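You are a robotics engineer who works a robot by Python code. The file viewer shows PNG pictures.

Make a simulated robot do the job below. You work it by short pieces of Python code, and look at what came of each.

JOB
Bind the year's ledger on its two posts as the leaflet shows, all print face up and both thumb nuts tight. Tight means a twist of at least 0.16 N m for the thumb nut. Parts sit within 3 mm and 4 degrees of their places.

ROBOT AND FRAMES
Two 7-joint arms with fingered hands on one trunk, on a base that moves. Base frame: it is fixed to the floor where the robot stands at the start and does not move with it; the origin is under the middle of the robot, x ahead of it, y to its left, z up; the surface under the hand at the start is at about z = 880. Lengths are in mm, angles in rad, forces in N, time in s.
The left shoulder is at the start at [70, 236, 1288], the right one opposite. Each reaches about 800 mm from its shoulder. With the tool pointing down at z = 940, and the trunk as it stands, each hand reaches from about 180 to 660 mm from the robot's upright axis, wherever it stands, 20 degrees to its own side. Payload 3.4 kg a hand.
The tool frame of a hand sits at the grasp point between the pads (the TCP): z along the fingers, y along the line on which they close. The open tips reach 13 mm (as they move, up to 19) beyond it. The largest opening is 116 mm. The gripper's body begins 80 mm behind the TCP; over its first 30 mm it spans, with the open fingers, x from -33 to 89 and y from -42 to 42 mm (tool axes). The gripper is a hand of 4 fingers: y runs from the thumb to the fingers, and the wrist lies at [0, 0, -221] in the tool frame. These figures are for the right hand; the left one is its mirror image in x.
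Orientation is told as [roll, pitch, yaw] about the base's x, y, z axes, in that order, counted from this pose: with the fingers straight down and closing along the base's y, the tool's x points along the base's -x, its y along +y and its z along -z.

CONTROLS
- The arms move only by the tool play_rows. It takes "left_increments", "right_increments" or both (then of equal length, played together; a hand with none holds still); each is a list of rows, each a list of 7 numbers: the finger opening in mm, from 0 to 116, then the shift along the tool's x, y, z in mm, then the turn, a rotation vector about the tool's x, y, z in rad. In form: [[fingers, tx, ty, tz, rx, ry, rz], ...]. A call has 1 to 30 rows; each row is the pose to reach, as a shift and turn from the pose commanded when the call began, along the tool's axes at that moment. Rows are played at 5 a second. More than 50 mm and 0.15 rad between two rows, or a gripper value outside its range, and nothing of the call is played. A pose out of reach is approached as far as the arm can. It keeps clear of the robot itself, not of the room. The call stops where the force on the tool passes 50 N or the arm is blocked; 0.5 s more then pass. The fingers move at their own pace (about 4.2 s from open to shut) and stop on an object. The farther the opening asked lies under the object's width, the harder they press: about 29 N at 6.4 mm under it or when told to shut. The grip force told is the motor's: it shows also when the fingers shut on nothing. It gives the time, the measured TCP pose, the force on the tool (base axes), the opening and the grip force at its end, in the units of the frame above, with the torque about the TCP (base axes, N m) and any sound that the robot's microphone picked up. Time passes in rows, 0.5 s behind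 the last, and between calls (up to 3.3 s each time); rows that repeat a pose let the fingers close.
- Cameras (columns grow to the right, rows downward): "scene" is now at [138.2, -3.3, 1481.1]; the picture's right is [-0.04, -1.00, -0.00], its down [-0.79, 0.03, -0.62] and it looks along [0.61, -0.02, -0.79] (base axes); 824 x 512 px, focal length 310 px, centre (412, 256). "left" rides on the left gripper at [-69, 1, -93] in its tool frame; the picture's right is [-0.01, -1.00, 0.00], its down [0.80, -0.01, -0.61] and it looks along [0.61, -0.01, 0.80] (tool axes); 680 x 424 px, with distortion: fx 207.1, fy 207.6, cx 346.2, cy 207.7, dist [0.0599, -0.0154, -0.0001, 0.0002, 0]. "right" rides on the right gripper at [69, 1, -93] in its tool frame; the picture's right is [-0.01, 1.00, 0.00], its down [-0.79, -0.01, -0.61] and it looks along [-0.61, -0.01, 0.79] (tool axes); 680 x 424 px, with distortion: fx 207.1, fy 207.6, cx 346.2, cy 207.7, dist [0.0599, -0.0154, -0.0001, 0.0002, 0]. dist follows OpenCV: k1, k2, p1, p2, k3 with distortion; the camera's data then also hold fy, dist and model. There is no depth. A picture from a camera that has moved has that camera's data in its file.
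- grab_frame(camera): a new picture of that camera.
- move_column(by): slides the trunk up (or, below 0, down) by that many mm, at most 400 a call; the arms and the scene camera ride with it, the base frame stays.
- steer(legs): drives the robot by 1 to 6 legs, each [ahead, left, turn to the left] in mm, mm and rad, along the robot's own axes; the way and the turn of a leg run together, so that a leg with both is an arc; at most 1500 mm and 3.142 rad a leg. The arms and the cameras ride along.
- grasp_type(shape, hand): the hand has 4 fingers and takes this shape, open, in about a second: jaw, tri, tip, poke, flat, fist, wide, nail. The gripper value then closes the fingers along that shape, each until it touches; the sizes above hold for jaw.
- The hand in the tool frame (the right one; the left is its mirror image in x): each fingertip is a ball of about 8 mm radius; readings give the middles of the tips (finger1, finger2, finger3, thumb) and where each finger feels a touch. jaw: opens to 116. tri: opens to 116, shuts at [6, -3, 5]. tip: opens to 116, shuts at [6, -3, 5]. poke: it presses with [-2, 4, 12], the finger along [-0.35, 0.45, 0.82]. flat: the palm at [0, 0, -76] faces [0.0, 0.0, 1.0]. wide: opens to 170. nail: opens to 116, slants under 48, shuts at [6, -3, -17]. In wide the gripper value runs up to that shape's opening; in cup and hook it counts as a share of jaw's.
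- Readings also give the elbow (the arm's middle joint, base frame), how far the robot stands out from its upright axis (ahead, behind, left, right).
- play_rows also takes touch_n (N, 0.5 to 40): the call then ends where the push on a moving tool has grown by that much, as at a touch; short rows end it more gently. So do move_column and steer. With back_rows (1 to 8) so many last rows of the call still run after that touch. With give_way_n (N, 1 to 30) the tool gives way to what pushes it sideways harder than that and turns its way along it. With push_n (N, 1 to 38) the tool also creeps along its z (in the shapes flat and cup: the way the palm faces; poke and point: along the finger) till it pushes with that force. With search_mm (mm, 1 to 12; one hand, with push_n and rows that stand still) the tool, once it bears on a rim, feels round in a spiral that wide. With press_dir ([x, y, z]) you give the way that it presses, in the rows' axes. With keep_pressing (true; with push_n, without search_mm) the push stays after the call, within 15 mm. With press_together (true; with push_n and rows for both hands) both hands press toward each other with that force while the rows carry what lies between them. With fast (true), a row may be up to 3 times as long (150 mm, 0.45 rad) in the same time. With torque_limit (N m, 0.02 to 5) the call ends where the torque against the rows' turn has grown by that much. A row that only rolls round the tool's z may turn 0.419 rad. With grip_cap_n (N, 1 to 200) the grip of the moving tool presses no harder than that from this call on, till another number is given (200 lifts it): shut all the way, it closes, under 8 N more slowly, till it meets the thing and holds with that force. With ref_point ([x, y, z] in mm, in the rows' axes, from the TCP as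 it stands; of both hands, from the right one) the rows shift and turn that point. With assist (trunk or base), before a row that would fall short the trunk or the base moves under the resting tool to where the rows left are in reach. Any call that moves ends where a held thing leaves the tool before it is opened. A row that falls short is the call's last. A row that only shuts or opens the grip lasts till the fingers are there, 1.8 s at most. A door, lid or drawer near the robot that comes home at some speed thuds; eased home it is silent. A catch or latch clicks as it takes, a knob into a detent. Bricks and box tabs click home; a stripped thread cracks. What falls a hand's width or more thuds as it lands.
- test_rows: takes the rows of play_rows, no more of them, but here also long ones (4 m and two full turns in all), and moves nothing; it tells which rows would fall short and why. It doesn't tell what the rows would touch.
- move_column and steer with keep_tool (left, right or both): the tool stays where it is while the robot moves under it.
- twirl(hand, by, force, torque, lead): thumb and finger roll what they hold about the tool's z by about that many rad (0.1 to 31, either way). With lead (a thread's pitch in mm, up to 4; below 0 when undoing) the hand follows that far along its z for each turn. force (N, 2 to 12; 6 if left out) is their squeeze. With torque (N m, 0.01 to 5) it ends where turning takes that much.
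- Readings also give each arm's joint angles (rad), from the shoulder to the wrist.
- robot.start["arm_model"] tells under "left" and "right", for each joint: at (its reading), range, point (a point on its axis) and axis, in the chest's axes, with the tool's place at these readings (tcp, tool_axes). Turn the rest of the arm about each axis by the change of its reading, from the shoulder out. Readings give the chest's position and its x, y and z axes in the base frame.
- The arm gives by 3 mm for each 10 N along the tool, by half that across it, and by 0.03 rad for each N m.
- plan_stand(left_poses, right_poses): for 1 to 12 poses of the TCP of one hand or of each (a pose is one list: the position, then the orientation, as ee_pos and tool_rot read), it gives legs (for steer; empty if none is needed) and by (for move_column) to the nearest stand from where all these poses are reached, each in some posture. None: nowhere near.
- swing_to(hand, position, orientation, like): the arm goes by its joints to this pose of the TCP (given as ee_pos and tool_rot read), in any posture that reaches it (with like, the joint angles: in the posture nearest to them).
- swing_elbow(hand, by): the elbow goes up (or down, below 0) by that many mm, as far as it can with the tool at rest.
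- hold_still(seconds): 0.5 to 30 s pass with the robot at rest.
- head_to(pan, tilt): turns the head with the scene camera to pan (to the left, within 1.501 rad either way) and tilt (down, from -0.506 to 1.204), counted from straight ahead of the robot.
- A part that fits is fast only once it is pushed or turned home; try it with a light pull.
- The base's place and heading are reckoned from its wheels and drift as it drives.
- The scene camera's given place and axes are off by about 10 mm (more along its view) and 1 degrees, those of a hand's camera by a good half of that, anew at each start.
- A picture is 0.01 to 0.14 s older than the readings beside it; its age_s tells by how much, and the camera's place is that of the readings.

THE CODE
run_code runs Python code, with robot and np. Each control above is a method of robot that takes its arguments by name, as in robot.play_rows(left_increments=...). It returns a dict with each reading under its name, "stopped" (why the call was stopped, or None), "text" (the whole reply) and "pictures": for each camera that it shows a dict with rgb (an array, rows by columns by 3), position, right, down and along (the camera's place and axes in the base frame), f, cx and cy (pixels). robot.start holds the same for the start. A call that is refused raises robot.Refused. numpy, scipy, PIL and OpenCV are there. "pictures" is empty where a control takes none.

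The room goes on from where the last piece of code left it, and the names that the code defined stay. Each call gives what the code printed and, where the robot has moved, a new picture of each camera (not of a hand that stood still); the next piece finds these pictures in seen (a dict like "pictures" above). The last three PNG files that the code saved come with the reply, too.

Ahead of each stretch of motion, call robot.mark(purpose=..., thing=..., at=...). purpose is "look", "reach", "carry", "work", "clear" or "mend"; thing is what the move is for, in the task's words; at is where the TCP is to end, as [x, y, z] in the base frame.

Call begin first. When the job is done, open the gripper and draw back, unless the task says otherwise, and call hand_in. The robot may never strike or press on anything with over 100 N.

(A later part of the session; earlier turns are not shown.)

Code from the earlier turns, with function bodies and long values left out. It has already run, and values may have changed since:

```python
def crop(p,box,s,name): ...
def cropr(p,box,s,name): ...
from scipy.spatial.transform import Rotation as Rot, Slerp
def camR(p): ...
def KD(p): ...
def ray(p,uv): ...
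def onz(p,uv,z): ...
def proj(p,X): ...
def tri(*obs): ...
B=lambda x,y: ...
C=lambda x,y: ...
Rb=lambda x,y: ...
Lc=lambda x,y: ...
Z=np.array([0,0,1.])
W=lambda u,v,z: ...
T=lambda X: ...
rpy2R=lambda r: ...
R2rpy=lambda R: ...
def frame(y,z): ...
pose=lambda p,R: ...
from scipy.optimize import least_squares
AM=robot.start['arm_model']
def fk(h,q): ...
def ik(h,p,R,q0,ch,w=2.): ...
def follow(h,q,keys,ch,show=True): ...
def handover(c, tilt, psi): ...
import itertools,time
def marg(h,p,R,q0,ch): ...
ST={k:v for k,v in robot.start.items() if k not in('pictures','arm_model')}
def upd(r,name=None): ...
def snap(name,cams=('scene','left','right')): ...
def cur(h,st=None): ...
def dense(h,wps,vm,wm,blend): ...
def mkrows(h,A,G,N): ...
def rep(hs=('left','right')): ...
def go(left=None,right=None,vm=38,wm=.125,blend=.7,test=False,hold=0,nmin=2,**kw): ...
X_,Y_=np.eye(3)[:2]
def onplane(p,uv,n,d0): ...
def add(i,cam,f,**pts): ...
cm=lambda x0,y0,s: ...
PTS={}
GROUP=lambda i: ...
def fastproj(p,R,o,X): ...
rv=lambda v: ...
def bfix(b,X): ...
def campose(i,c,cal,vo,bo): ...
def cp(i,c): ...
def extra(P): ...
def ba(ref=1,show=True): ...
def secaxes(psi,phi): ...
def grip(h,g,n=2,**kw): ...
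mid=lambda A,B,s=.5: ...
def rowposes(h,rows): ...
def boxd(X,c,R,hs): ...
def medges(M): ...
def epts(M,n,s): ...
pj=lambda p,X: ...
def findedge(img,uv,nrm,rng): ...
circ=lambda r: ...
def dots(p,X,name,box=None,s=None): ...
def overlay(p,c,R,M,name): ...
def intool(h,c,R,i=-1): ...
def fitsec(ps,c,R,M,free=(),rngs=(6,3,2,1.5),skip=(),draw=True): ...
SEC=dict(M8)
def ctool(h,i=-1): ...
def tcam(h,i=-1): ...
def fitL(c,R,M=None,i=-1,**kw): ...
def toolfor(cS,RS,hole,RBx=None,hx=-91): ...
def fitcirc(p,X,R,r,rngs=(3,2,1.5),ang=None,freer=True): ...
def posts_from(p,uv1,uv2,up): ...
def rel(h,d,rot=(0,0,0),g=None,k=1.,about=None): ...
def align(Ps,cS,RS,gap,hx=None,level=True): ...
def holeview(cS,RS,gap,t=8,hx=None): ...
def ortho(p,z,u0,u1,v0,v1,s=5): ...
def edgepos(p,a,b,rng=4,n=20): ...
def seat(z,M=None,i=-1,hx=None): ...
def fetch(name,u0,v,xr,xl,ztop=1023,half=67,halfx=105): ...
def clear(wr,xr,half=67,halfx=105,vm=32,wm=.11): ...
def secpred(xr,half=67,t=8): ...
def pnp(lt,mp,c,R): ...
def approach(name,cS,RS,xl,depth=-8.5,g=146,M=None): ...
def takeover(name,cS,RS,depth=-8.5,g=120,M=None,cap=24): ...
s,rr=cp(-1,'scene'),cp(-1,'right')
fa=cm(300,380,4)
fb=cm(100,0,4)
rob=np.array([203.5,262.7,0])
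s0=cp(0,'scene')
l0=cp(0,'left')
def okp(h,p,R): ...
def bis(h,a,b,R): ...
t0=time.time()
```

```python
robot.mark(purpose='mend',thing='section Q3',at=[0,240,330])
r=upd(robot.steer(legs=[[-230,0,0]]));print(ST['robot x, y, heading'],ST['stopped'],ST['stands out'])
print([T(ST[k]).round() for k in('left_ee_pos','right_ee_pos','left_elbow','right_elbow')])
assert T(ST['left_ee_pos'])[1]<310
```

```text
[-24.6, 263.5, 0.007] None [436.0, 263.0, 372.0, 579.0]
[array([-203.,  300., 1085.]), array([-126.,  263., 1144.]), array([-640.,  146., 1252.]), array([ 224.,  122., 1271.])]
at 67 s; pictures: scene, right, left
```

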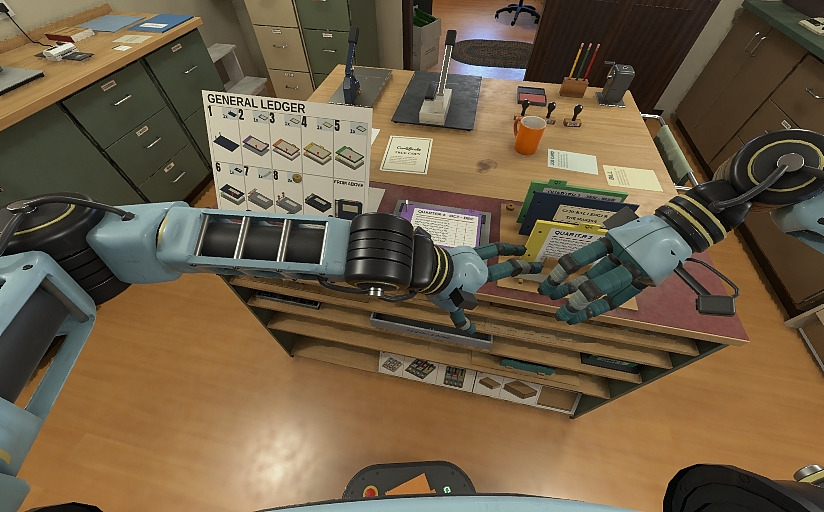

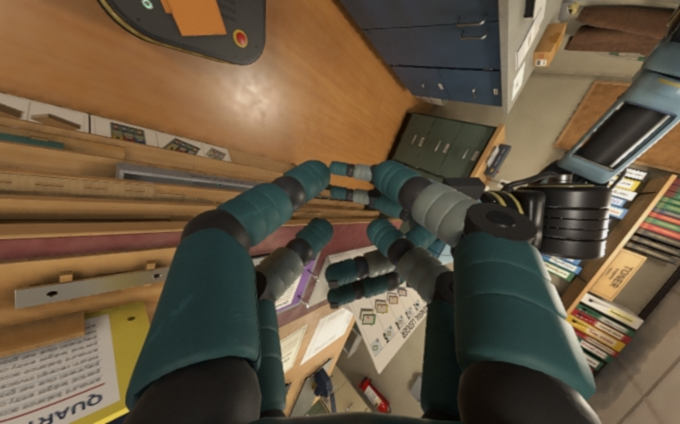

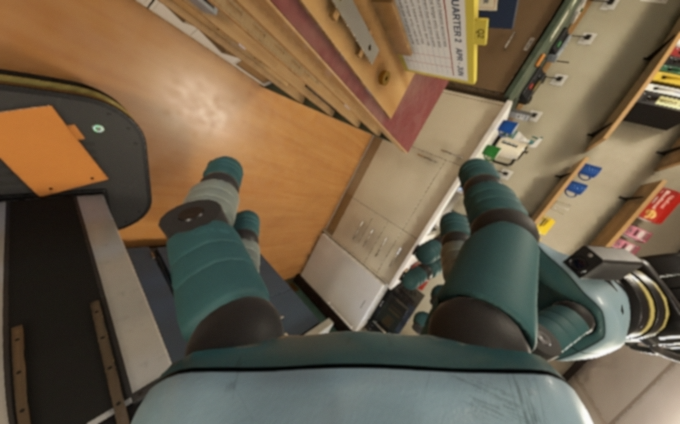

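```python
r=upd(robot.move_column(by=-400));print(ST['stopped'],ST['chest position'])
P=snap('low')
rob=np.r_[ST['robot x, y, heading'][:2],0];RR=rv([0,0,ST['robot x, y, heading'][2]])
RW=lambda p:rob+RR@np.array(p,float);RT=lambda X:(np.array(X)-rob)@RR
rng_=np.random.default_rng(0)
def postures(h,p,R,cz,n=25):
    ch=(np.array([0,0,cz*1.]),np.eye(3));rg=np.array(AM[h]['range']);out=[]
    for _ in range(n):
        q,e,el=ik(h,p,R,rng_.uniform(rg[:,0],rg[:,1]),ch,w=.05)
        if e<1 and all(abs(q-o[0]).max()>.5 for o in out):out.append((q,el))
    for q,el in out:print('  ',q.round(2),el.round())
for cz in(800,700):
    for n,p,R in[('over',[62,-20,255],frame(-X_,-Z)),('drag',[62,-190,255],frame(-X_,-Z)),('pinch y+',[60,-275,240],frame(Z,Y_)),('pinch y-',[60,-275,240],frame(-Z,Y_))]:
        print(cz,n);postures('right',np.array(p,float),R,cz,10)
crop(P['left'],(0,0,300,260),4,'a.png')
```

```text
None [-23.7, 263.1, 894.7]
snap 20 low
800 over
   [ 0.68  0.16 -2.26  1.87 -2.7   1.32  2.22] [ 226. -257.  577.]
   [-0.27  0.38 -1.32  1.87 -0.17 -1.44 -1.79] [   3. -312.  544.]
800 drag
   [ 2.63  2.21  2.11  2.14 -0.06 -1.12 -1.85] [  -9. -441.  634.]
   [-0.19  1.   -1.38  2.14 -0.03 -1.13 -1.66] [  40. -451.  632.]
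800 pinch y+
800 pinch y-
700 over
   [ 0.86  0.12 -2.22  2.21 -2.54  1.54  2.36] [ 265. -245.  510.]
   [-0.84  0.17 -0.97  2.21  2.56  1.56  0.86] [-125. -259.  504.]
   [ 0.64  0.26 -2.07  2.21  0.45 -1.66 -0.99] [ 219. -281.  476.]
700 drag
700 pinch y+
   [-0.12  1.06 -1.4   1.04 -0.08  1.59  0.03] [  53. -461.  543.]
   [-0.65  0.7  -0.14  1.04  2.25 -1.8  -2.72] [ -39. -409.  515.]
   [ 2.77  2.13  2.18  1.04 -0.31  1.62  0.15] [  23. -455.  540.]
   [ 0.43  0.96 -2.38  1.04 -2.71 -1.64  2.9 ] [ 121. -449.  535.]
700 pinch y-
   [-0.63  0.78 -0.29  1.04  2.38 -1.75  0.37] [ -29. -422.  522.]
   [ 2.72  2.16  2.29  1.04 -0.38  1.63 -2.95] [  14. -452.  538.]
   [ 0.39  0.98 -2.29  1.04 -2.77 -1.63 -0.22] [ 114. -452.  537.]
   [-0.63  0.78 -0.29  1.04 -0.77  1.75 -2.77] [ -29. -422.  522.]
at 73 s; pictures: scene, right, left, a.png
```

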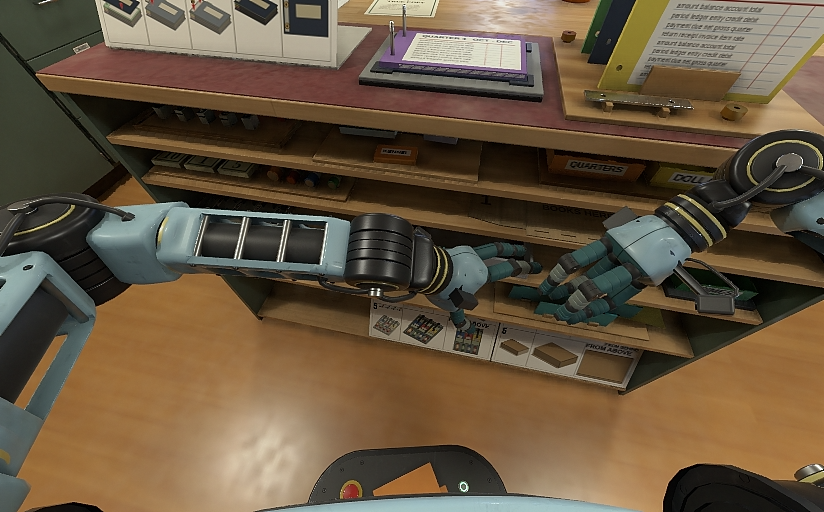

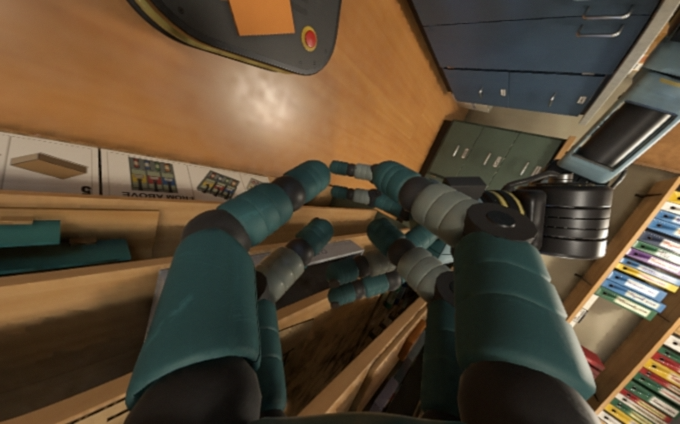

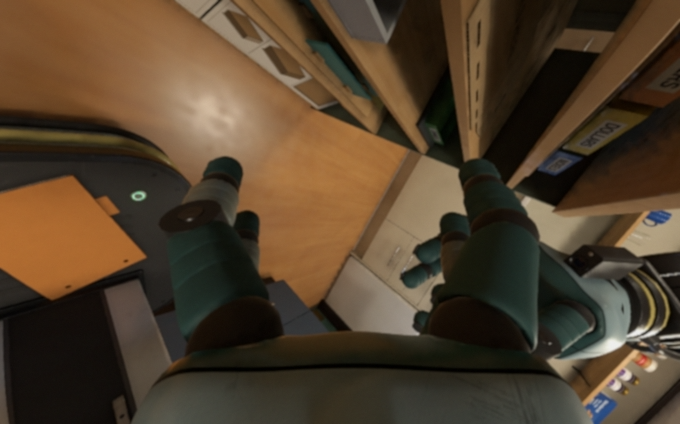

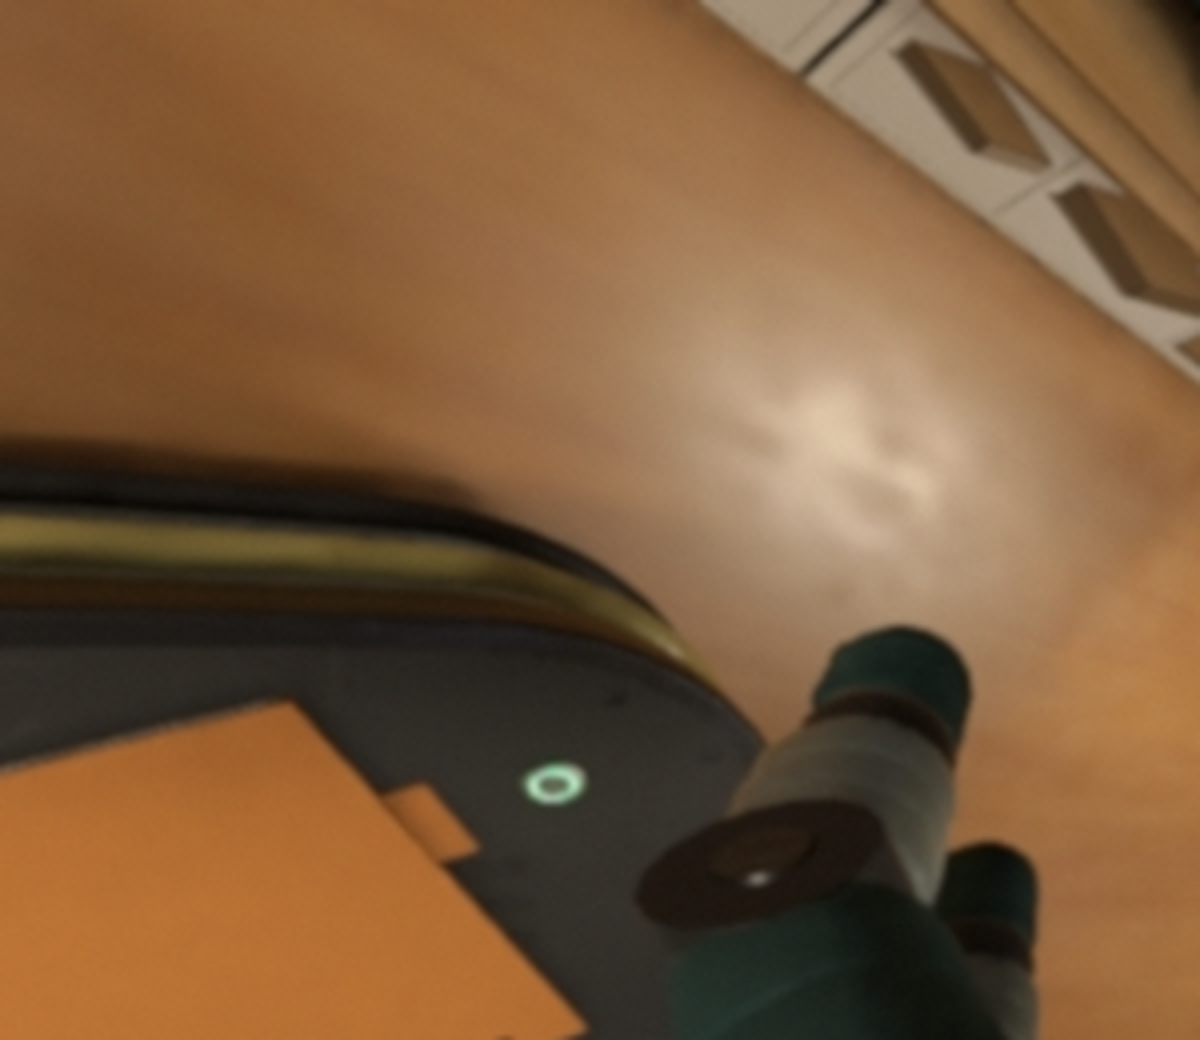

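```python
s,rr,ll=[cp(-1,c) for c in('scene','right','left')]
Rq=RR@np.array([[.94,.34,0],[.34,-.94,0],[0,0,-1]]).T;Rq=Rot.from_matrix(Rq).as_matrix();cq=RW([62,-20,243])
mp=[(ll,(105,67),(292/4,700/4)),(ll,(-105,67),(589/4,1028/4)),(ll,(-105,-67),(52,299.5)),(s,(105,67),(430,463)),(s,(105,-67),(373,490.5)),(rr,(105,67),(239,36)),(rr,(105,-67),(295,33))]
x=least_squares(lambda x:np.concatenate([pj(p,cq+x[:3]+Rq@rv([0,0,x[3]])@np.r_[m,0])[0]-uv for p,m,uv in mp]),np.zeros(4));print(x.fun)
cq=cq+x.x[:3];Rq=Rq@rv([0,0,x.x[3]]);print(RT(cq),np.degrees(np.arctan2(*(RR.T@Rq)[1::-1,0])))
cq2,Rq2,_=fitsec([s,rr,ll],cq,Rq,SEC,rngs=(2,1.5),skip=('Ls','Lt','Lf','Lb'),draw=False);print(RT(cq2),RR.T@Rq2)
Rdr=frame(-Rq[:,0],-Z)
go(right=[(RW([260,-230,520]),Rdr,90),(cq+[0,0,70],Rdr,90)],test=True)
ch=(np.array(ST['chest position']),np.array(ST['chest axes']).T)
follow('right',np.array(ST['right_joint angles']),[('via',RW([260,-230,520]),Rdr),('over',cq+[0,0,70],Rdr),('down',cq+[0,0,15],Rdr),('drag',RW([62,-190,255]),Rdr)],ch)
```

```text
[-0.639  0.812 -0.987  0.097  0.629  0.41   0.227 -1.082  0.698 -0.17   0.058 -0.287 -1.169  0.179]
[ 61.776 -24.939 248.872] 19.3729378185801
0top:11/0.12 0fore:50/0.09 0bot:2/0.25 1fore:50/-0.06 1bot:11/-0.10 2spine:49/0.01 2bot:23/0.06
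[ 61.575 -24.475 251.922] [[ 0.943  0.334  0.006]
 [ 0.334 -0.943  0.001]
 [ 0.006  0.001 -1.   ]]
26 rows; every row is in reach
right fingertips at the last pose, as now bent (base frame): [[27.0, 214.0, 313.0], [14.0, 250.0, 314.0], [48.0, 262.0, 314.0], [61.0, 226.0, 314.0]]
right via [-1.06  2.27  0.32  2.47 -2.08  0.81  1.25] err 0.0 0.0 elbow [116. 254. 961.]
right over [-1.13  2.55  0.18  2.49 -2.28  0.35  1.59] err 281.8 281.8 elbow [ 52. 286. 966.]
right down [-1.13  2.55  0.12  2.49 -2.44  0.33  1.7 ] err 319.7 319.7 elbow [ 53. 285. 966.]
right drag [ 0.76  0.41 -2.55  1.69 -2.84  0.87  1.91] err 27.3 310.2 elbow [ 13. 214. 691.]
at 73 s; pictures: scene
```

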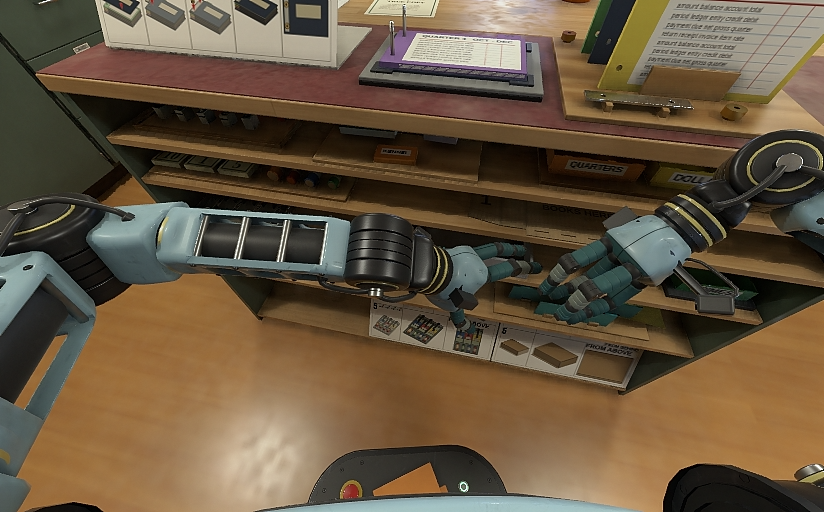

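```python
cq[2]=250
Rend=rv([0,0,np.radians(70.5)])@Rdr
go(right=[(RW([260,-230,520]),Rdr,90),(cq+[0,0,70],Rdr,90),(cq+[0,0,12],Rdr,90),(RW([75,-185,262]),Rend,90)],test=True,vm=70,wm=.2,blend=0)
robot.mark(purpose='mend',thing='section Q3',at=list(cq+[0,0,45]))
r=go(right=[(RW([260,-230,520]),Rdr,90),(cq+[0,0,80],Rdr,90),(cq+[0,0,45],Rdr,90)]);print(RT(ST['right_ee_pos']),RT(ST['right_elbow']),r.get("right joints allow a turn about the tool's z of"))
P=snap('over Q3')
```

```text
24 rows; right hand would fall short: row 19, 21, 22, 23, 24 (row 19: the arm would meet the robot's body; short by 19.0 mm and 0.157 rad; no clear posture reaches the last pose from here; it does with the base 0.0 mm ahead and 100.0 to the left; with assist the robot looks for a place from which the rows are in reach)
right fingertips at the last pose, as now bent (base frame): [[71.0, 60.0, 256.0], [33.0, 60.0, 257.0], [33.0, 96.0, 257.0], [71.0, 96.0, 257.0]]
right uvz [-238.5  -23.1  294.5] y [ 0.561 -0.828  0.002] z [-0.001 -0.003 -1.   ] F [ 0.  -0.1  0.1] M [-0.01  0.01  0.  ] w 90.0 gf 0.1 q [ 0.46  0.25 -2.12  1.66 -2.86  1.23  1.68]
stopped None t 79.8
[ 61.312 -27.13  294.5  ] [ 172.748 -279.516  641.8  ] [1.222, -5.061]
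snap 21 over Q3
at 80 s; pictures: scene, right
```

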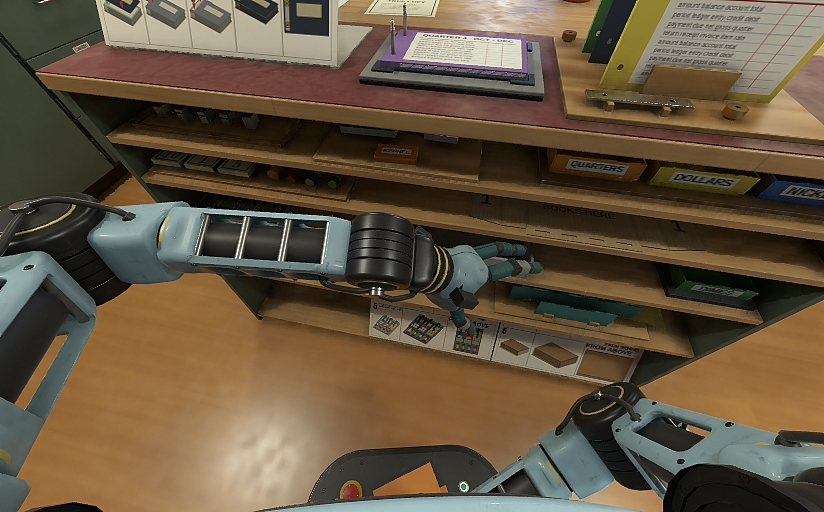

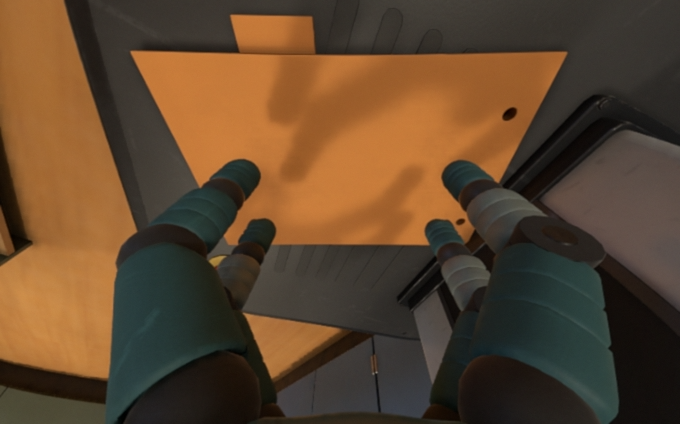

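```python
rr=cp(-1,'right')
cq,Rq=pnp(rr,[((105,67),(130,51)),((-105,67),(568,52)),((-91,40),(509.5,114)),((-91,-40),(460,222))],cq,Rq)
cq,Rq,_=fitsec([rr],cq,Rq,SEC,rngs=(3,2,1.5),skip=('Ls','Lt','Lf','Lb'),draw=False);print(RT(cq),RR.T@Rq,RT(ctool('right')[0]))
def tst(h,wps):
    p0,Ra=cur(h);rows=[[float(x) for x in[g,*(Ra.T@(p-p0)),*Rot.from_matrix(Ra.T@R).as_rotvec()]] for p,R,g in wps]
    return robot.test_rows(**{h+'_increments':rows})['text'].split('\n')[0]
p0,Ra=cur('right')
for z in(266,262,259,256,252):print(z,tst('right',[(p0*[1,1,0]+z*Z,Ra,90)]))
for z in(266,262):
  for ang in(70,-19):
    print(z,ang,tst('right',[(p0*[1,1,0]+z*Z,Ra,90)]+[(p0*[1,1,0]*(1-s)+RW([80,-185,0])*s+z*Z,rv([0,0,np.radians(ang)*s])@Ra,90) for s in np.linspace(0,1,11)[1:]]))
```

```text
pnp 0.17
0spine:28/0.12 0top:45/0.00 0fore:31/0.09 0bot:35/-0.10
[ 62.006 -25.108 252.383] [[ 0.943  0.333 -0.005]
 [ 0.333 -0.943  0.007]
 [-0.002 -0.008 -1.   ]] [ 61.486 -26.869 293.63 ]
266 every row is in reach
262 every row is in reach
259 right hand would fall short: row 1 (row 1: the arm would meet the robot's body; short by 3.0 mm and 0.0 rad; no clear posture reaches the last pose from here; it does with the base 0.0 mm ahead and 300.0 to the left; with assist the robot looks for a place from which the rows are in reach)
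256 right hand would fall short: row 1 (row 1: the arm would meet the robot's body; short by 6.0 mm and 0.0 rad; no clear posture reaches the last pose from here; it does with the base 0.0 mm ahead and 300.0 to the left; with assist the robot looks for a place from which the rows are in reach)
252 right hand would fall short: row 1 (row 1: the arm would meet the robot's body; short by 11.0 mm and 0.0 rad; no clear posture reaches the last pose from here; it does with the base 0.0 mm ahead and 300.0 to the left; with assist the robot looks for a place from which the rows are in reach)
266 70 right hand would fall short: row 9, 10, 11 (row 9: joint 3, 5 at its end (1 is at the shoulder); short by 17.0 mm and 0.122 rad; another posture of the arm reaches the last pose; with assist the robot looks for a place from which the rows are in reach)
266 -19 right hand would fall short: row 9, 10, 11 (row 9: joint 3, 5 at its end (1 is at the shoulder); short by 17.0 mm and 0.035 rad; another posture of the arm reaches the last pose; with assist the robot looks for a place from which the rows are in reach)
262 70 right hand would fall short: row 5, 6, 7, 8, 9, 10, 11 (row 5: the arm would meet the robot's body; short by 15.0 mm and 0.122 rad; another posture of the arm reaches the last pose; with assist the robot looks for a place from which the rows are in reach)
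262 -19 right hand would fall short: row 3, 4, 5, 6, 7, 8, 9, 10, 11 (row 3: the arm would meet the robot's body; short by 12.0 mm and 0.017 rad; another posture of the arm reaches the last pose; with assist the robot looks for a place from which the rows are in reach)
at 80 s; pictures: scene
```

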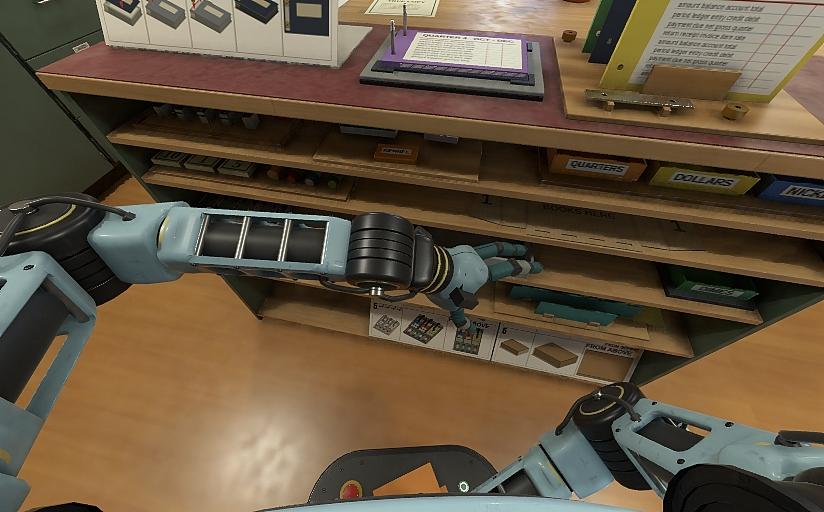

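```python
for e in([100,-180],[115,-180],[130,-180],[150,-170]):
    print(e,tst('right',[(p0*[1,1,0]+265*Z,Ra,90)]+[(p0*[1,1,0]*(1-s)+RW([*e,0])*s+265*Z,rv([0,0,np.radians(70)*s])@Ra,90) for s in np.linspace(0,1,21)[1:]])[:150])
rr=cp(-1,'right')
for uv in[(75,5),(105,120),(135,220),(62,5)]:print(RT(onz(rr,uv,243)).round())
ll=cp(20,'left');s=cp(20,'scene')
for uv in[(100,155),(150,161),(175,172),(190,186)]:print(RT(onz(ll,uv,238)).round())
for uv in[(460,446),(485,457),(500,477),(507,492)]:print(RT(onz(s,uv,238)).round())
```

```text
[100, -180] right hand would fall short: row 20, 21 (row 20: joint 3, 5 at its end (1 is at the shoulder); short by 10.0 mm and 0.07 rad; another posture of the a
[115, -180] every row is in reach
[130, -180] every row is in reach
[150, -170] every row is in reach
[210. -62. 243.]
[212.  -7. 243.]
[214.  78. 243.]
[216. -60. 243.]
[214. -86. 238.]
[ 205. -145.  238.]
[ 181. -180.  238.]
[ 147. -205.  238.]
[ 211. -127.  238.]
[ 186. -181.  238.]
[ 147. -207.  238.]
[ 120. -216.  238.]
at 80 s; pictures: scene
```

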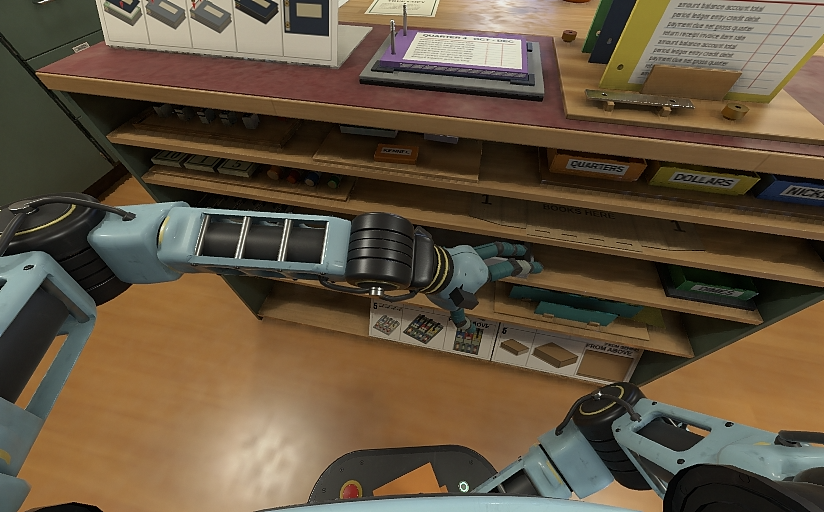

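```python
pc=cq*[1,1,0]+25*Rq[:,0]*[1,1,0]
robot.mark(purpose='mend',thing='section Q3',at=list(RW([100,-153,265])))
r=go(right=[(pc+276*Z,Ra,76),(pc+263.5*Z,Ra,76,.3)],vm=8,touch_n=3,blend=.4);print(RT(ST['right_ee_pos']),r.get('right_touch'))
p1,R1=cur('right');pe=RW([100,-153,0]);pe[2]=p1[2]
dragp=lambda s:(p1*(1-s)+pe*s,rv([0,0,np.radians(70.5)*s])@R1,76)
print(tst('right',[dragp(s) for s in np.linspace(0,1,21)[1:]]))
```

```text
right uvz [-255.4   -1.2  265.5] y [ 0.561 -0.828  0.002] z [ 0.001 -0.002 -1.   ] F [0.4 0.  0.7] M [-0.02 -0.06 -0.01] w 75.4 gf 0.1 q [ 0.45  0.19 -2.08  1.5  -2.81  1.13  1.61]
stopped stopped in row 12 (right hand): the force on the tool changed by as much as was asked; the commanded pose now lies on the row's line, as far along as the tool got t 83.0
[ 86.887 -16.409 265.5  ] [[17.1, 50.7, 12.7], None, None, None]
every row is in reach
at 83 s; pictures: scene, right
```

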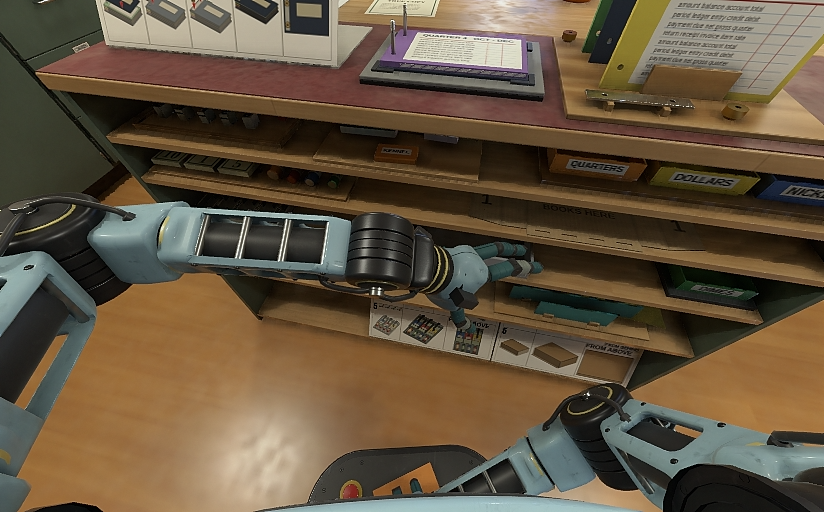

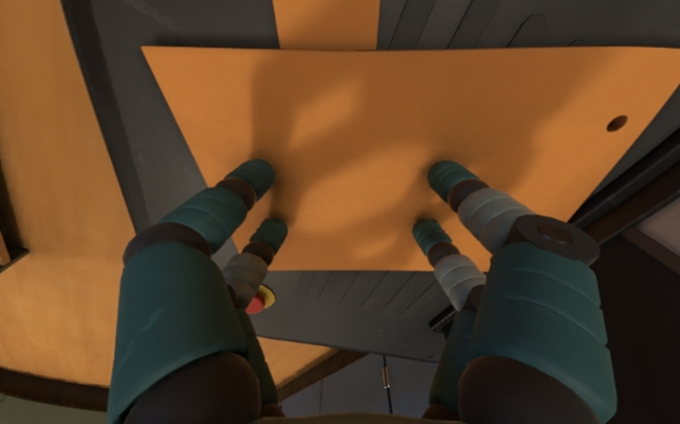

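```python
def rowsfor(h,wps):
    p0,Ra=cur(h);return [[float(x) for x in[g,*(Ra.T@(p-p0)),*Rot.from_matrix(Ra.T@R).as_rotvec()]] for p,R,g in wps]
r=upd(robot.play_rows(right_increments=rowsfor('right',[dragp(s) for s in [0,0,0,.02,.05,.09,.13,.17,.21,.25,.28,.3]]),push_n=5));rep(['right']);print(RT(ST['right_ee_pos']),r.get('right_touch'),ST['right_fingertips'])
P=snap('drag1')
```

```text
right uvz [-217.5   11.9  265.6] y [ 0.82  -0.572  0.   ] z [-0.002 -0.002 -1.   ] F [-0.8 -0.9  4.8] M [-0.23 -0.13 -0.06] w 75.2 gf 0.0 q [ 0.56  0.26 -2.21  1.59 -2.8   1.08  1.34]
stopped None t 85.9
[ 89.807 -56.43  265.6  ] [None, [-18.3, 51.3, 12.9], None, None] [[19.1, 46.4, 3.9], [-19.1, 45.7, 5.0], [-18.6, -45.9, 5.0], [19.2, -45.8, 5.0]]
snap 22 drag1
at 86 s; pictures: scene, right
```

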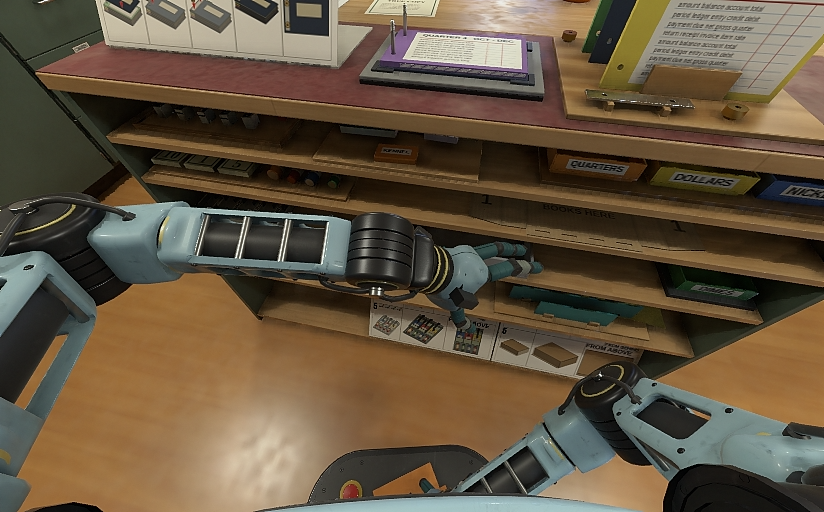

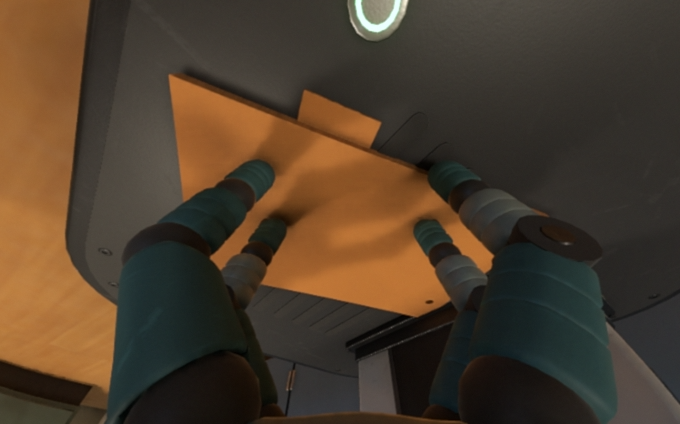

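```python
def okp(h,p,R):
    r=robot.plan_stand(**{h+'_poses':[pose(RW(p),RR@R)]});return r['legs']==[]
Rd=frame(-X_,-Z);t0=time.time()
for z in(259,254,245,225):
    print('side z',z,bis('right',[40,-330,z],[40,-200,z],Rd),bis('right',[150,-330,z],[150,-200,z],Rd),round(time.time()-t0))
for z in(259,245):
    print('front z',z,bis('right',[380,-60,z],[250,-60,z],Rd),bis('right',[350,-330,z],[200,-180,z],Rd),round(time.time()-t0))
```

```text
side z 259 [  40.  -291.4  259. ] [ 150.  -271.1  259. ] 5
side z 254 [  40.  -293.4  254. ] [ 150.  -273.1  254. ] 9
side z 245 [  40.  -295.5  245. ] [ 150.  -273.1  245. ] 14
side z 225 [  40.  -295.5  225. ] [ 150.  -277.2  225. ] 19
front z 259 start not ok [ 235.2 -215.2  259. ] 22
front z 245 start not ok [ 237.5 -217.5  245. ] 24
at 86 s; pictures: scene
```

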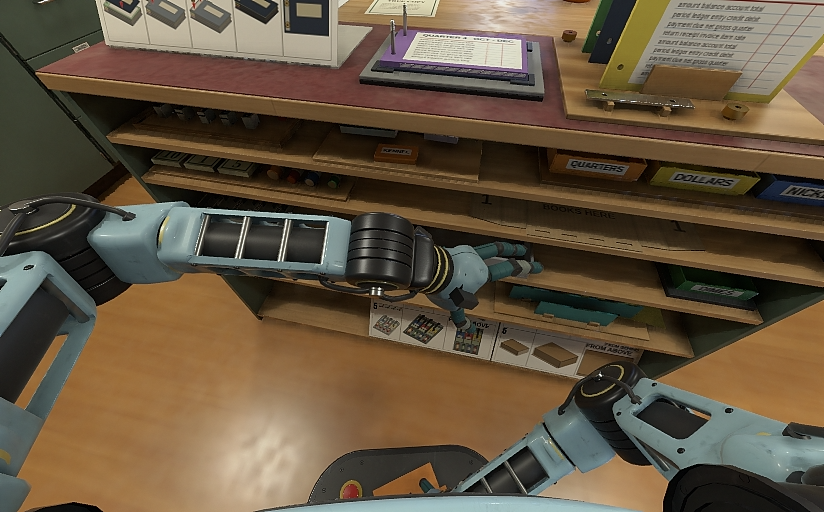

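```python
qr_=Rq[:,0]*[1,1,0];qr_/=np.linalg.norm(qr_);qu_=np.cross(-Z,qr_);Rp=frame(-qr_,-Z);c0=cq*[1,1,0]
st_=c0-(67+33)*qu_;en_=c0+(186-92)*qu_
p0,Ra=cur('right')
for z in(264,263,262.5,262):
    print(z,tst('right',[(p0+15*Z,Ra,76),(st_+280*Z,Rp,76),(st_+z*Z,Rp,76)]+[(st_*(1-s)+en_*s+z*Z,Rp,76) for s in np.linspace(0,1,25)[1:]])[:200])
```

```text
264 right hand would fall short: row 3, 5, 6, 7, 8, 9 (row 3: the arm would meet the robot's body; short by 5.0 mm and 0.0 rad; another posture of the arm reaches the last pose; with assist the robot look
263 right hand would fall short: row 3, 4, 5, 6, 7, 8, 9, 10, 13, 18 (row 3: the arm would meet the robot's body; short by 6.0 mm and 0.0 rad; no clear posture reaches the last pose from here; it does wit
262.5 right hand would fall short: row 3, 4, 5, 6, 7, 8, 9, 10, 11, 16, 17, 18, 20, 26, 27 (row 3: the arm would meet the robot's body; short by 7.0 mm and 0.0 rad; no clear posture reaches the last pose fr
262 right hand would fall short: row 3, 4, 5, 6, 7, 8, 9, 10, 11, 13, 15, 16, 17, 18, 20, 21, 22, 25, 26, 27 (row 3: the arm would meet the robot's body; short by 7.0 mm and 0.0 rad; no clear posture reac
at 86 s; pictures: scene
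```

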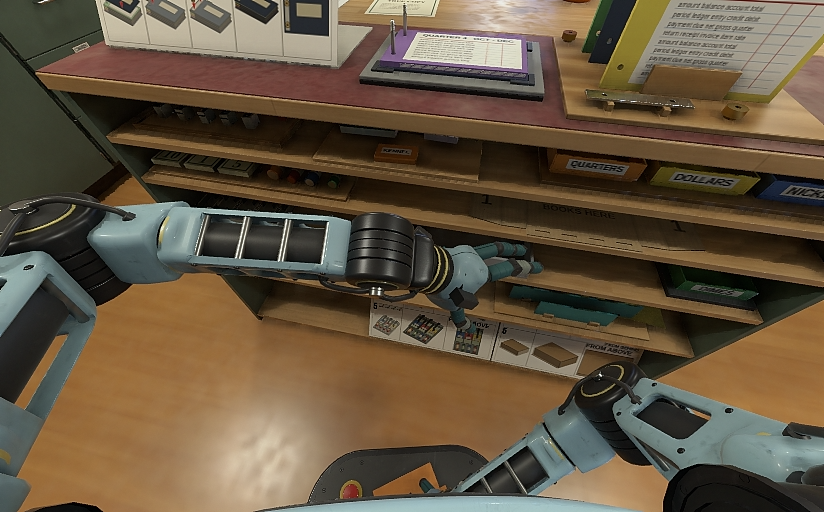

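```python
robot.mark(purpose='mend',thing='section Q3',at=list(st_+264*Z))
r=go(right=[(p0+14*Z,Ra,76),(st_+280*Z,Rp,76),(st_+268*Z,Rp,76,.5)],vm=14,wm=.06,blend=.5);print(RT(ST['right_ee_pos']),RT(ST['right_elbow']))
P=snap('behind Q3');print(RT(ctool('right')[0]))
p0,Ra=cur('right');a_=p0*[1,1,0]
for z in(264,263,262,261):
    print(z,tst('right',[(a_+266*Z,Ra,76),(a_+z*Z,Ra,76)]+[(a_*(1-s)+en_*s+z*Z,Ra,76) for s in np.linspace(0,1,29)[1:]])[:200])
```

```text
right uvz [-323.7  -77.8  263.9] y [ 0.562 -0.827  0.   ] z [ 0.002  0.001 -1.   ] F [-0.   0.5 -1.6] M [ 0.   -0.02  0.02] w 75.0 gf 0.1 q [ 0.26 -0.1  -2.08  1.19 -2.84  1.17  1.63]
stopped None t 89.6
[ 30.285  69.19  263.9  ] [ 126.315 -183.989  630.   ]
snap 23 behind Q3
[ 28.883  68.656 263.238]
264 every row is in reach
263 every row is in reach
262 every row is in reach
261 every row is in reach
at 90 s; pictures: scene, right
```

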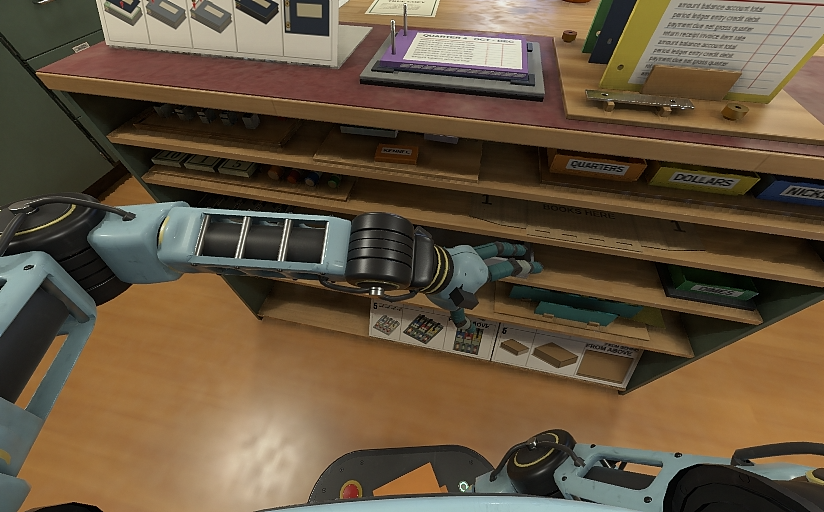

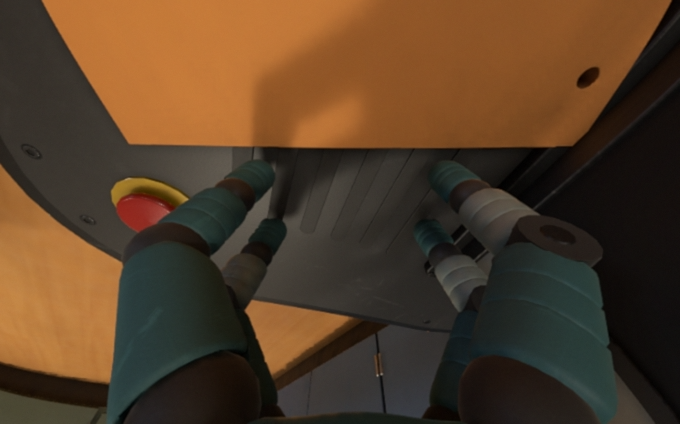

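```python
robot.mark(purpose='mend',thing='section Q3',at=list(en_+261*Z))
r=go(right=[(a_+261*Z,Ra,76,.15),(a_*.5+en_*.5+261*Z,Ra,76)],vm=8,blend=.3);print(RT(ST['right_ee_pos']),r.get('right_touch'))
P=snap('pushed half')
```

```text
right uvz [-244.8  -24.9  262.8] y [ 0.562 -0.827  0.   ] z [ 0.  0. -1.] F [-0.6 -1.3  0.7] M [ 0.   -0.01 -0.01] w 75.0 gf 0.1 q [ 0.44  0.18 -2.15  1.5  -2.84  1.13  1.69]
stopped None t 93.6
[ 61.257 -20.629 262.8  ] [[23.0, 48.9, 10.8], None, None, None]
snap 24 pushed half
at 94 s; pictures: scene, right
```

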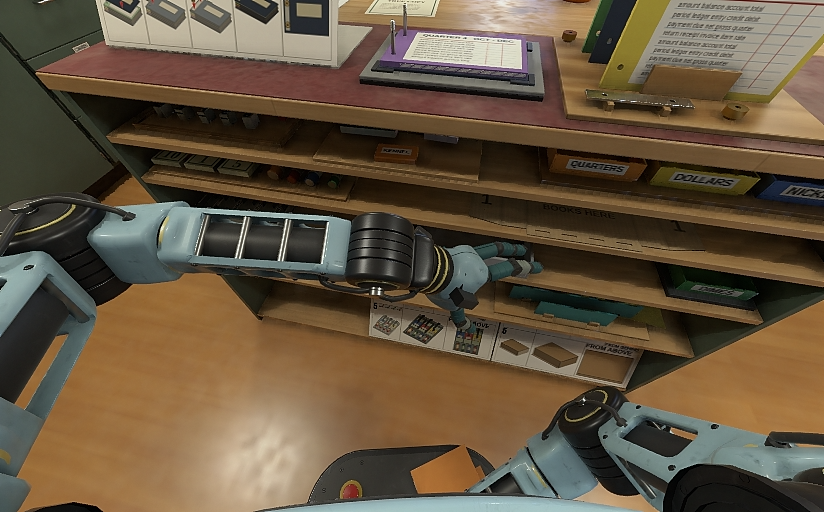

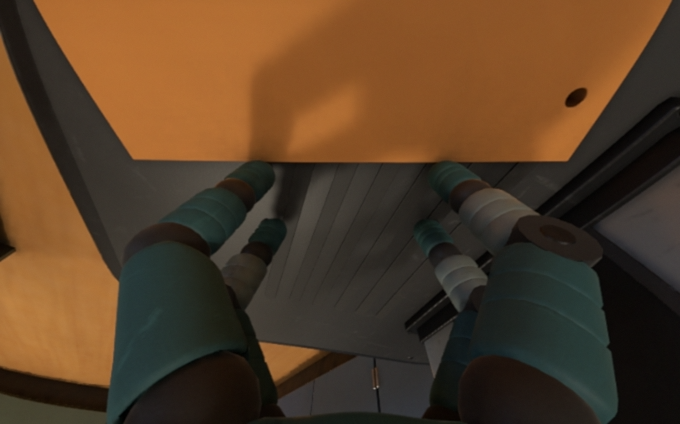

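```python
p0,Ra=cur('right');cu=(p0-rob)@qu_+23+67;print(cu)
e2=p0+(227-cu)*qu_
r=go(right=[(e2,Ra,76)],vm=7);print(RT(ST['right_ee_pos']),r.get('right_touch'))
P=snap('pushed')
print((cur('right')[0]-rob)@qu_+90)
```

```text
129.87466939482871
right uvz [-164.    30.3  263.3] y [ 0.562 -0.827  0.   ] z [ 0.  0. -1.] F [-1.2 -0.1  0.3] M [ 0.01  0.02 -0.02] w 75.1 gf 0.0 q [ 0.63  0.4  -2.3   1.69 -2.87  1.    1.75]
stopped None t 97.5
[  93.912 -112.86   263.3  ] [[23.8, 49.3, 11.0], None, None, [23.5, -49.2, 12.0]]
snap 25 pushed
227.715810867929
at 98 s; pictures: scene, right
```

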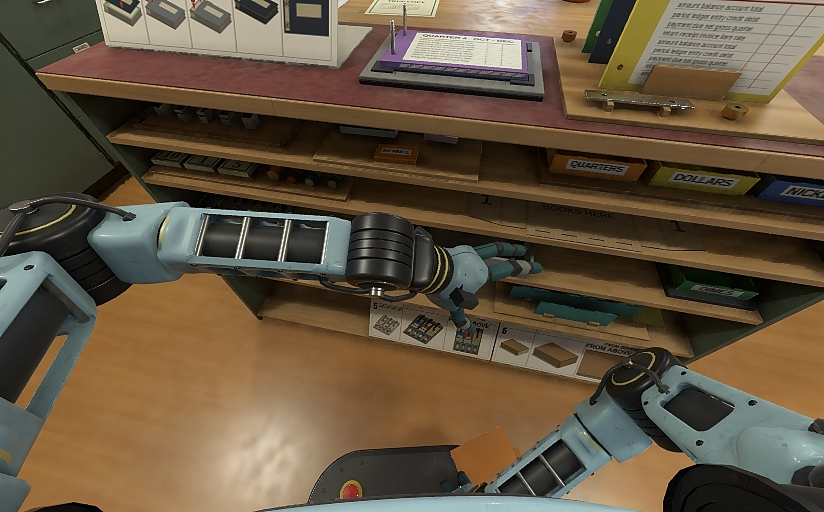

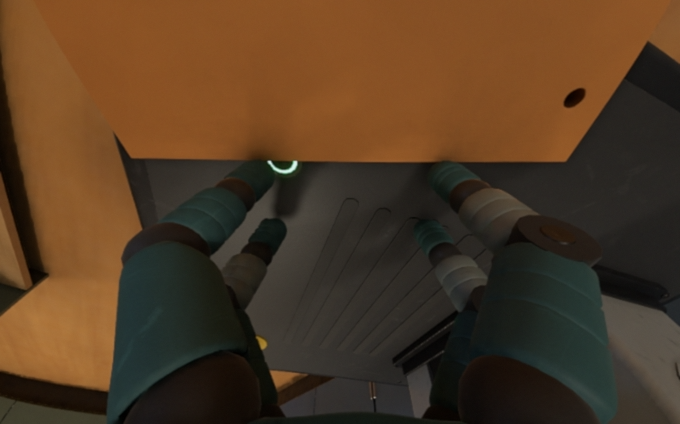

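```python
rr=cp(-1,'right');a=onz(rr,(131,158),252.4);b=onz(rr,(565,161),252.4);qr_=(a-b)/np.linalg.norm(a-b);qu_=np.cross(-Z,qr_);cq=(a+b)/2+67*qu_-4*Z;print(np.linalg.norm(a-b),RT(cq),qr_)
p0,Ra=cur('right')
r=go(right=[(p0-4*qu_+10*Z,Ra,76,.5),(p0+85*Z+RR@[25,0,0],Ra,28)],vm=20)
Rpi=frame(-Z,-qu_);ppi=cq+57*qu_
for cz in(680,620):
    for d in(45,0):print(cz,d);postures('right',RT(ppi+d*qu_),RR.T@Rpi,cz,16)
```

```text
209.93905082737228 [ 125.86  -199.578  248.4  ] [0.941 0.338 0.   ]
right uvz [-169.9   54.5  347.3] y [ 0.562 -0.827 -0.002] z [-0.001  0.002 -1.   ] F [ 0.1 -0.3  0.1] M [-0.03  0.01  0.01] w 28.2 gf 0.0 q [ 0.83  0.52 -2.29  2.05 -2.78  1.18  1.73]
stopped None t 99.7
680 45
   [-0.04  0.96 -0.83  0.99  2.45 -1.85  0.52] [  80. -448.  506.]
   [ 0.07  1.01 -1.05  0.99 -0.57  1.81 -2.68] [  94. -454.  515.]
680 0
   [-0.12  0.99 -0.83  1.19 -0.67  1.69 -2.59] [  66. -454.  512.]
   [-0.22  0.94 -0.64  1.19  2.37 -1.74  0.6 ] [  52. -446.  503.]
   [ 2.95  2.19  2.45  1.19 -0.74  1.72 -2.55] [  55. -448.  506.]
620 45
   [-0.34  1.12 -0.49  1.34  2.48 -1.79  0.67] [  47. -476.  488.]
   [-0.16  1.22 -0.79  1.34 -0.53  1.73 -2.57] [  69. -485.  504.]
620 0
   [-0.5   1.06 -0.35  1.5   2.41 -1.69  0.73] [  23. -470.  483.]
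   [ 2.87  1.92  2.41  1.5  -0.54  1.59 -2.54] [  57. -486.  506.]
   [-0.38  1.16 -0.56  1.5  -0.61  1.63 -2.49] [  44. -481.  498.]
at 100 s; pictures: scene, right
```

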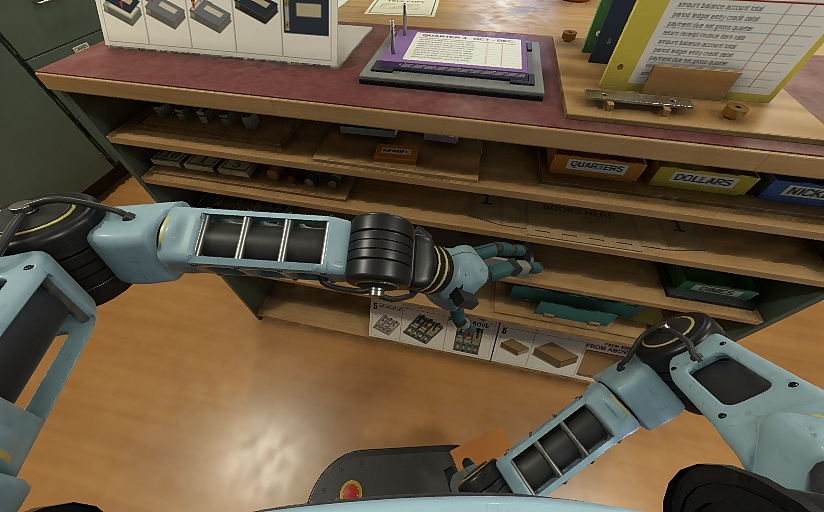

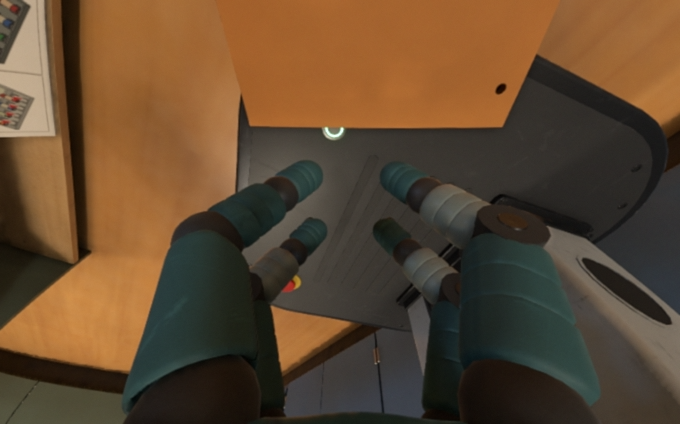

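```python
tp=ppi+55*qu_+250*Z
robot.mark(purpose='mend',thing='section Q3',at=list(ppi))
try:
    r=upd(robot.swing_to(hand='right',position=[float(x) for x in tp],orientation=[float(x) for x in R2rpy(Rpi)],like=[0,1.15,-.9,1.2,-.55,1.75,-2.6]));rep(['right']);print(RT(ST['right_ee_pos']),RT(tp),T(ST['right_elbow']))
except robot.Refused as e:print(e)
```

```text
right uvz [  3.7 146.5 497.4] y [ 0.    -0.002 -1.   ] z [-0.827 -0.562  0.001] F [ 0.2  0.1 -0.1] M [ 0.01  0.01 -0.01] w 28.5 gf 0.1 q [-0.03  1.14 -0.93  1.19 -0.55  1.78 -2.62]
stopped None t 104.2
[ 163.471 -304.652  497.4  ] [ 162.969 -305.251  498.4  ] [192.532 110.244 759.5  ]
at 104 s; pictures: scene, right
```

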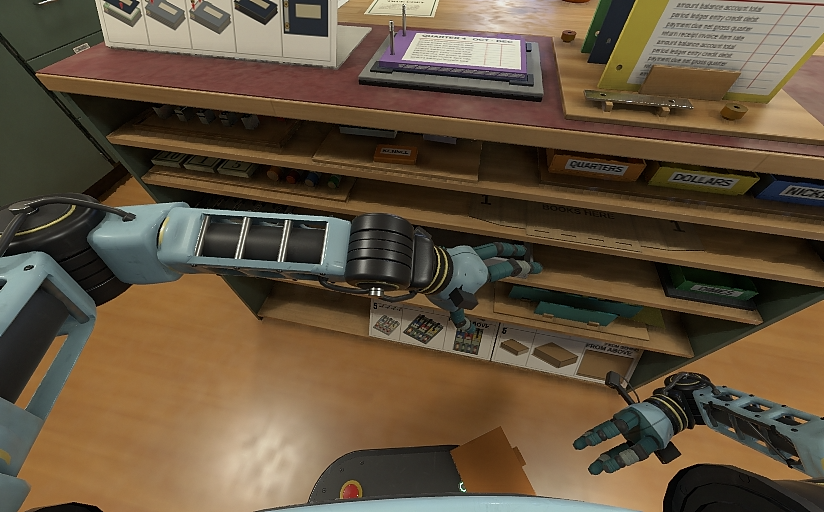

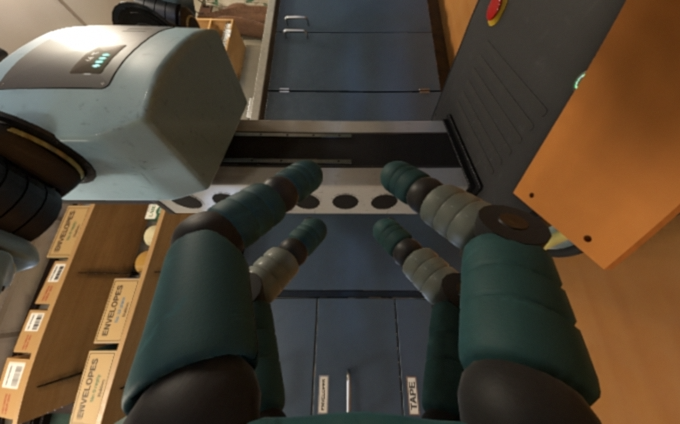

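```python
r=upd(robot.move_column(by=-249));rep(['right']);print(RT(ST['right_ee_pos']))
P=snap('before pinch')
rr=cp(-1,'right');Rq=np.array([qr_,qu_,-Z]).T
X=np.concatenate([epts(SEC,n,np.linspace(0,1,30))+[0,0,z] for n in('top','fore') for z in(-4,4)])
dots(rr,cq+X@Rq.T,'a.png',box=(240,0,480,340),s=3)
p0,Ra=cur('right');print(tst('right',[(p0*(1-s)+ppi*s,Rpi,24) for s in np.linspace(0,1,12)[1:]]))
```

```text
right uvz [  5.2 146.7 250.1] y [ 0.    -0.002 -1.   ] z [-0.827 -0.562  0.001] F [ 0.  -0.2 -0.1] M [-0.05 -0.01  0.03] w 28.5 gf 0.1 q [-0.02  1.15 -0.94  1.2  -0.54  1.78 -2.62]
stopped None t 107.8
[ 163.261 -306.15   250.1  ]
snap 26 before pinch
every row is in reach
at 108 s; pictures: scene, right, left, a.png
```

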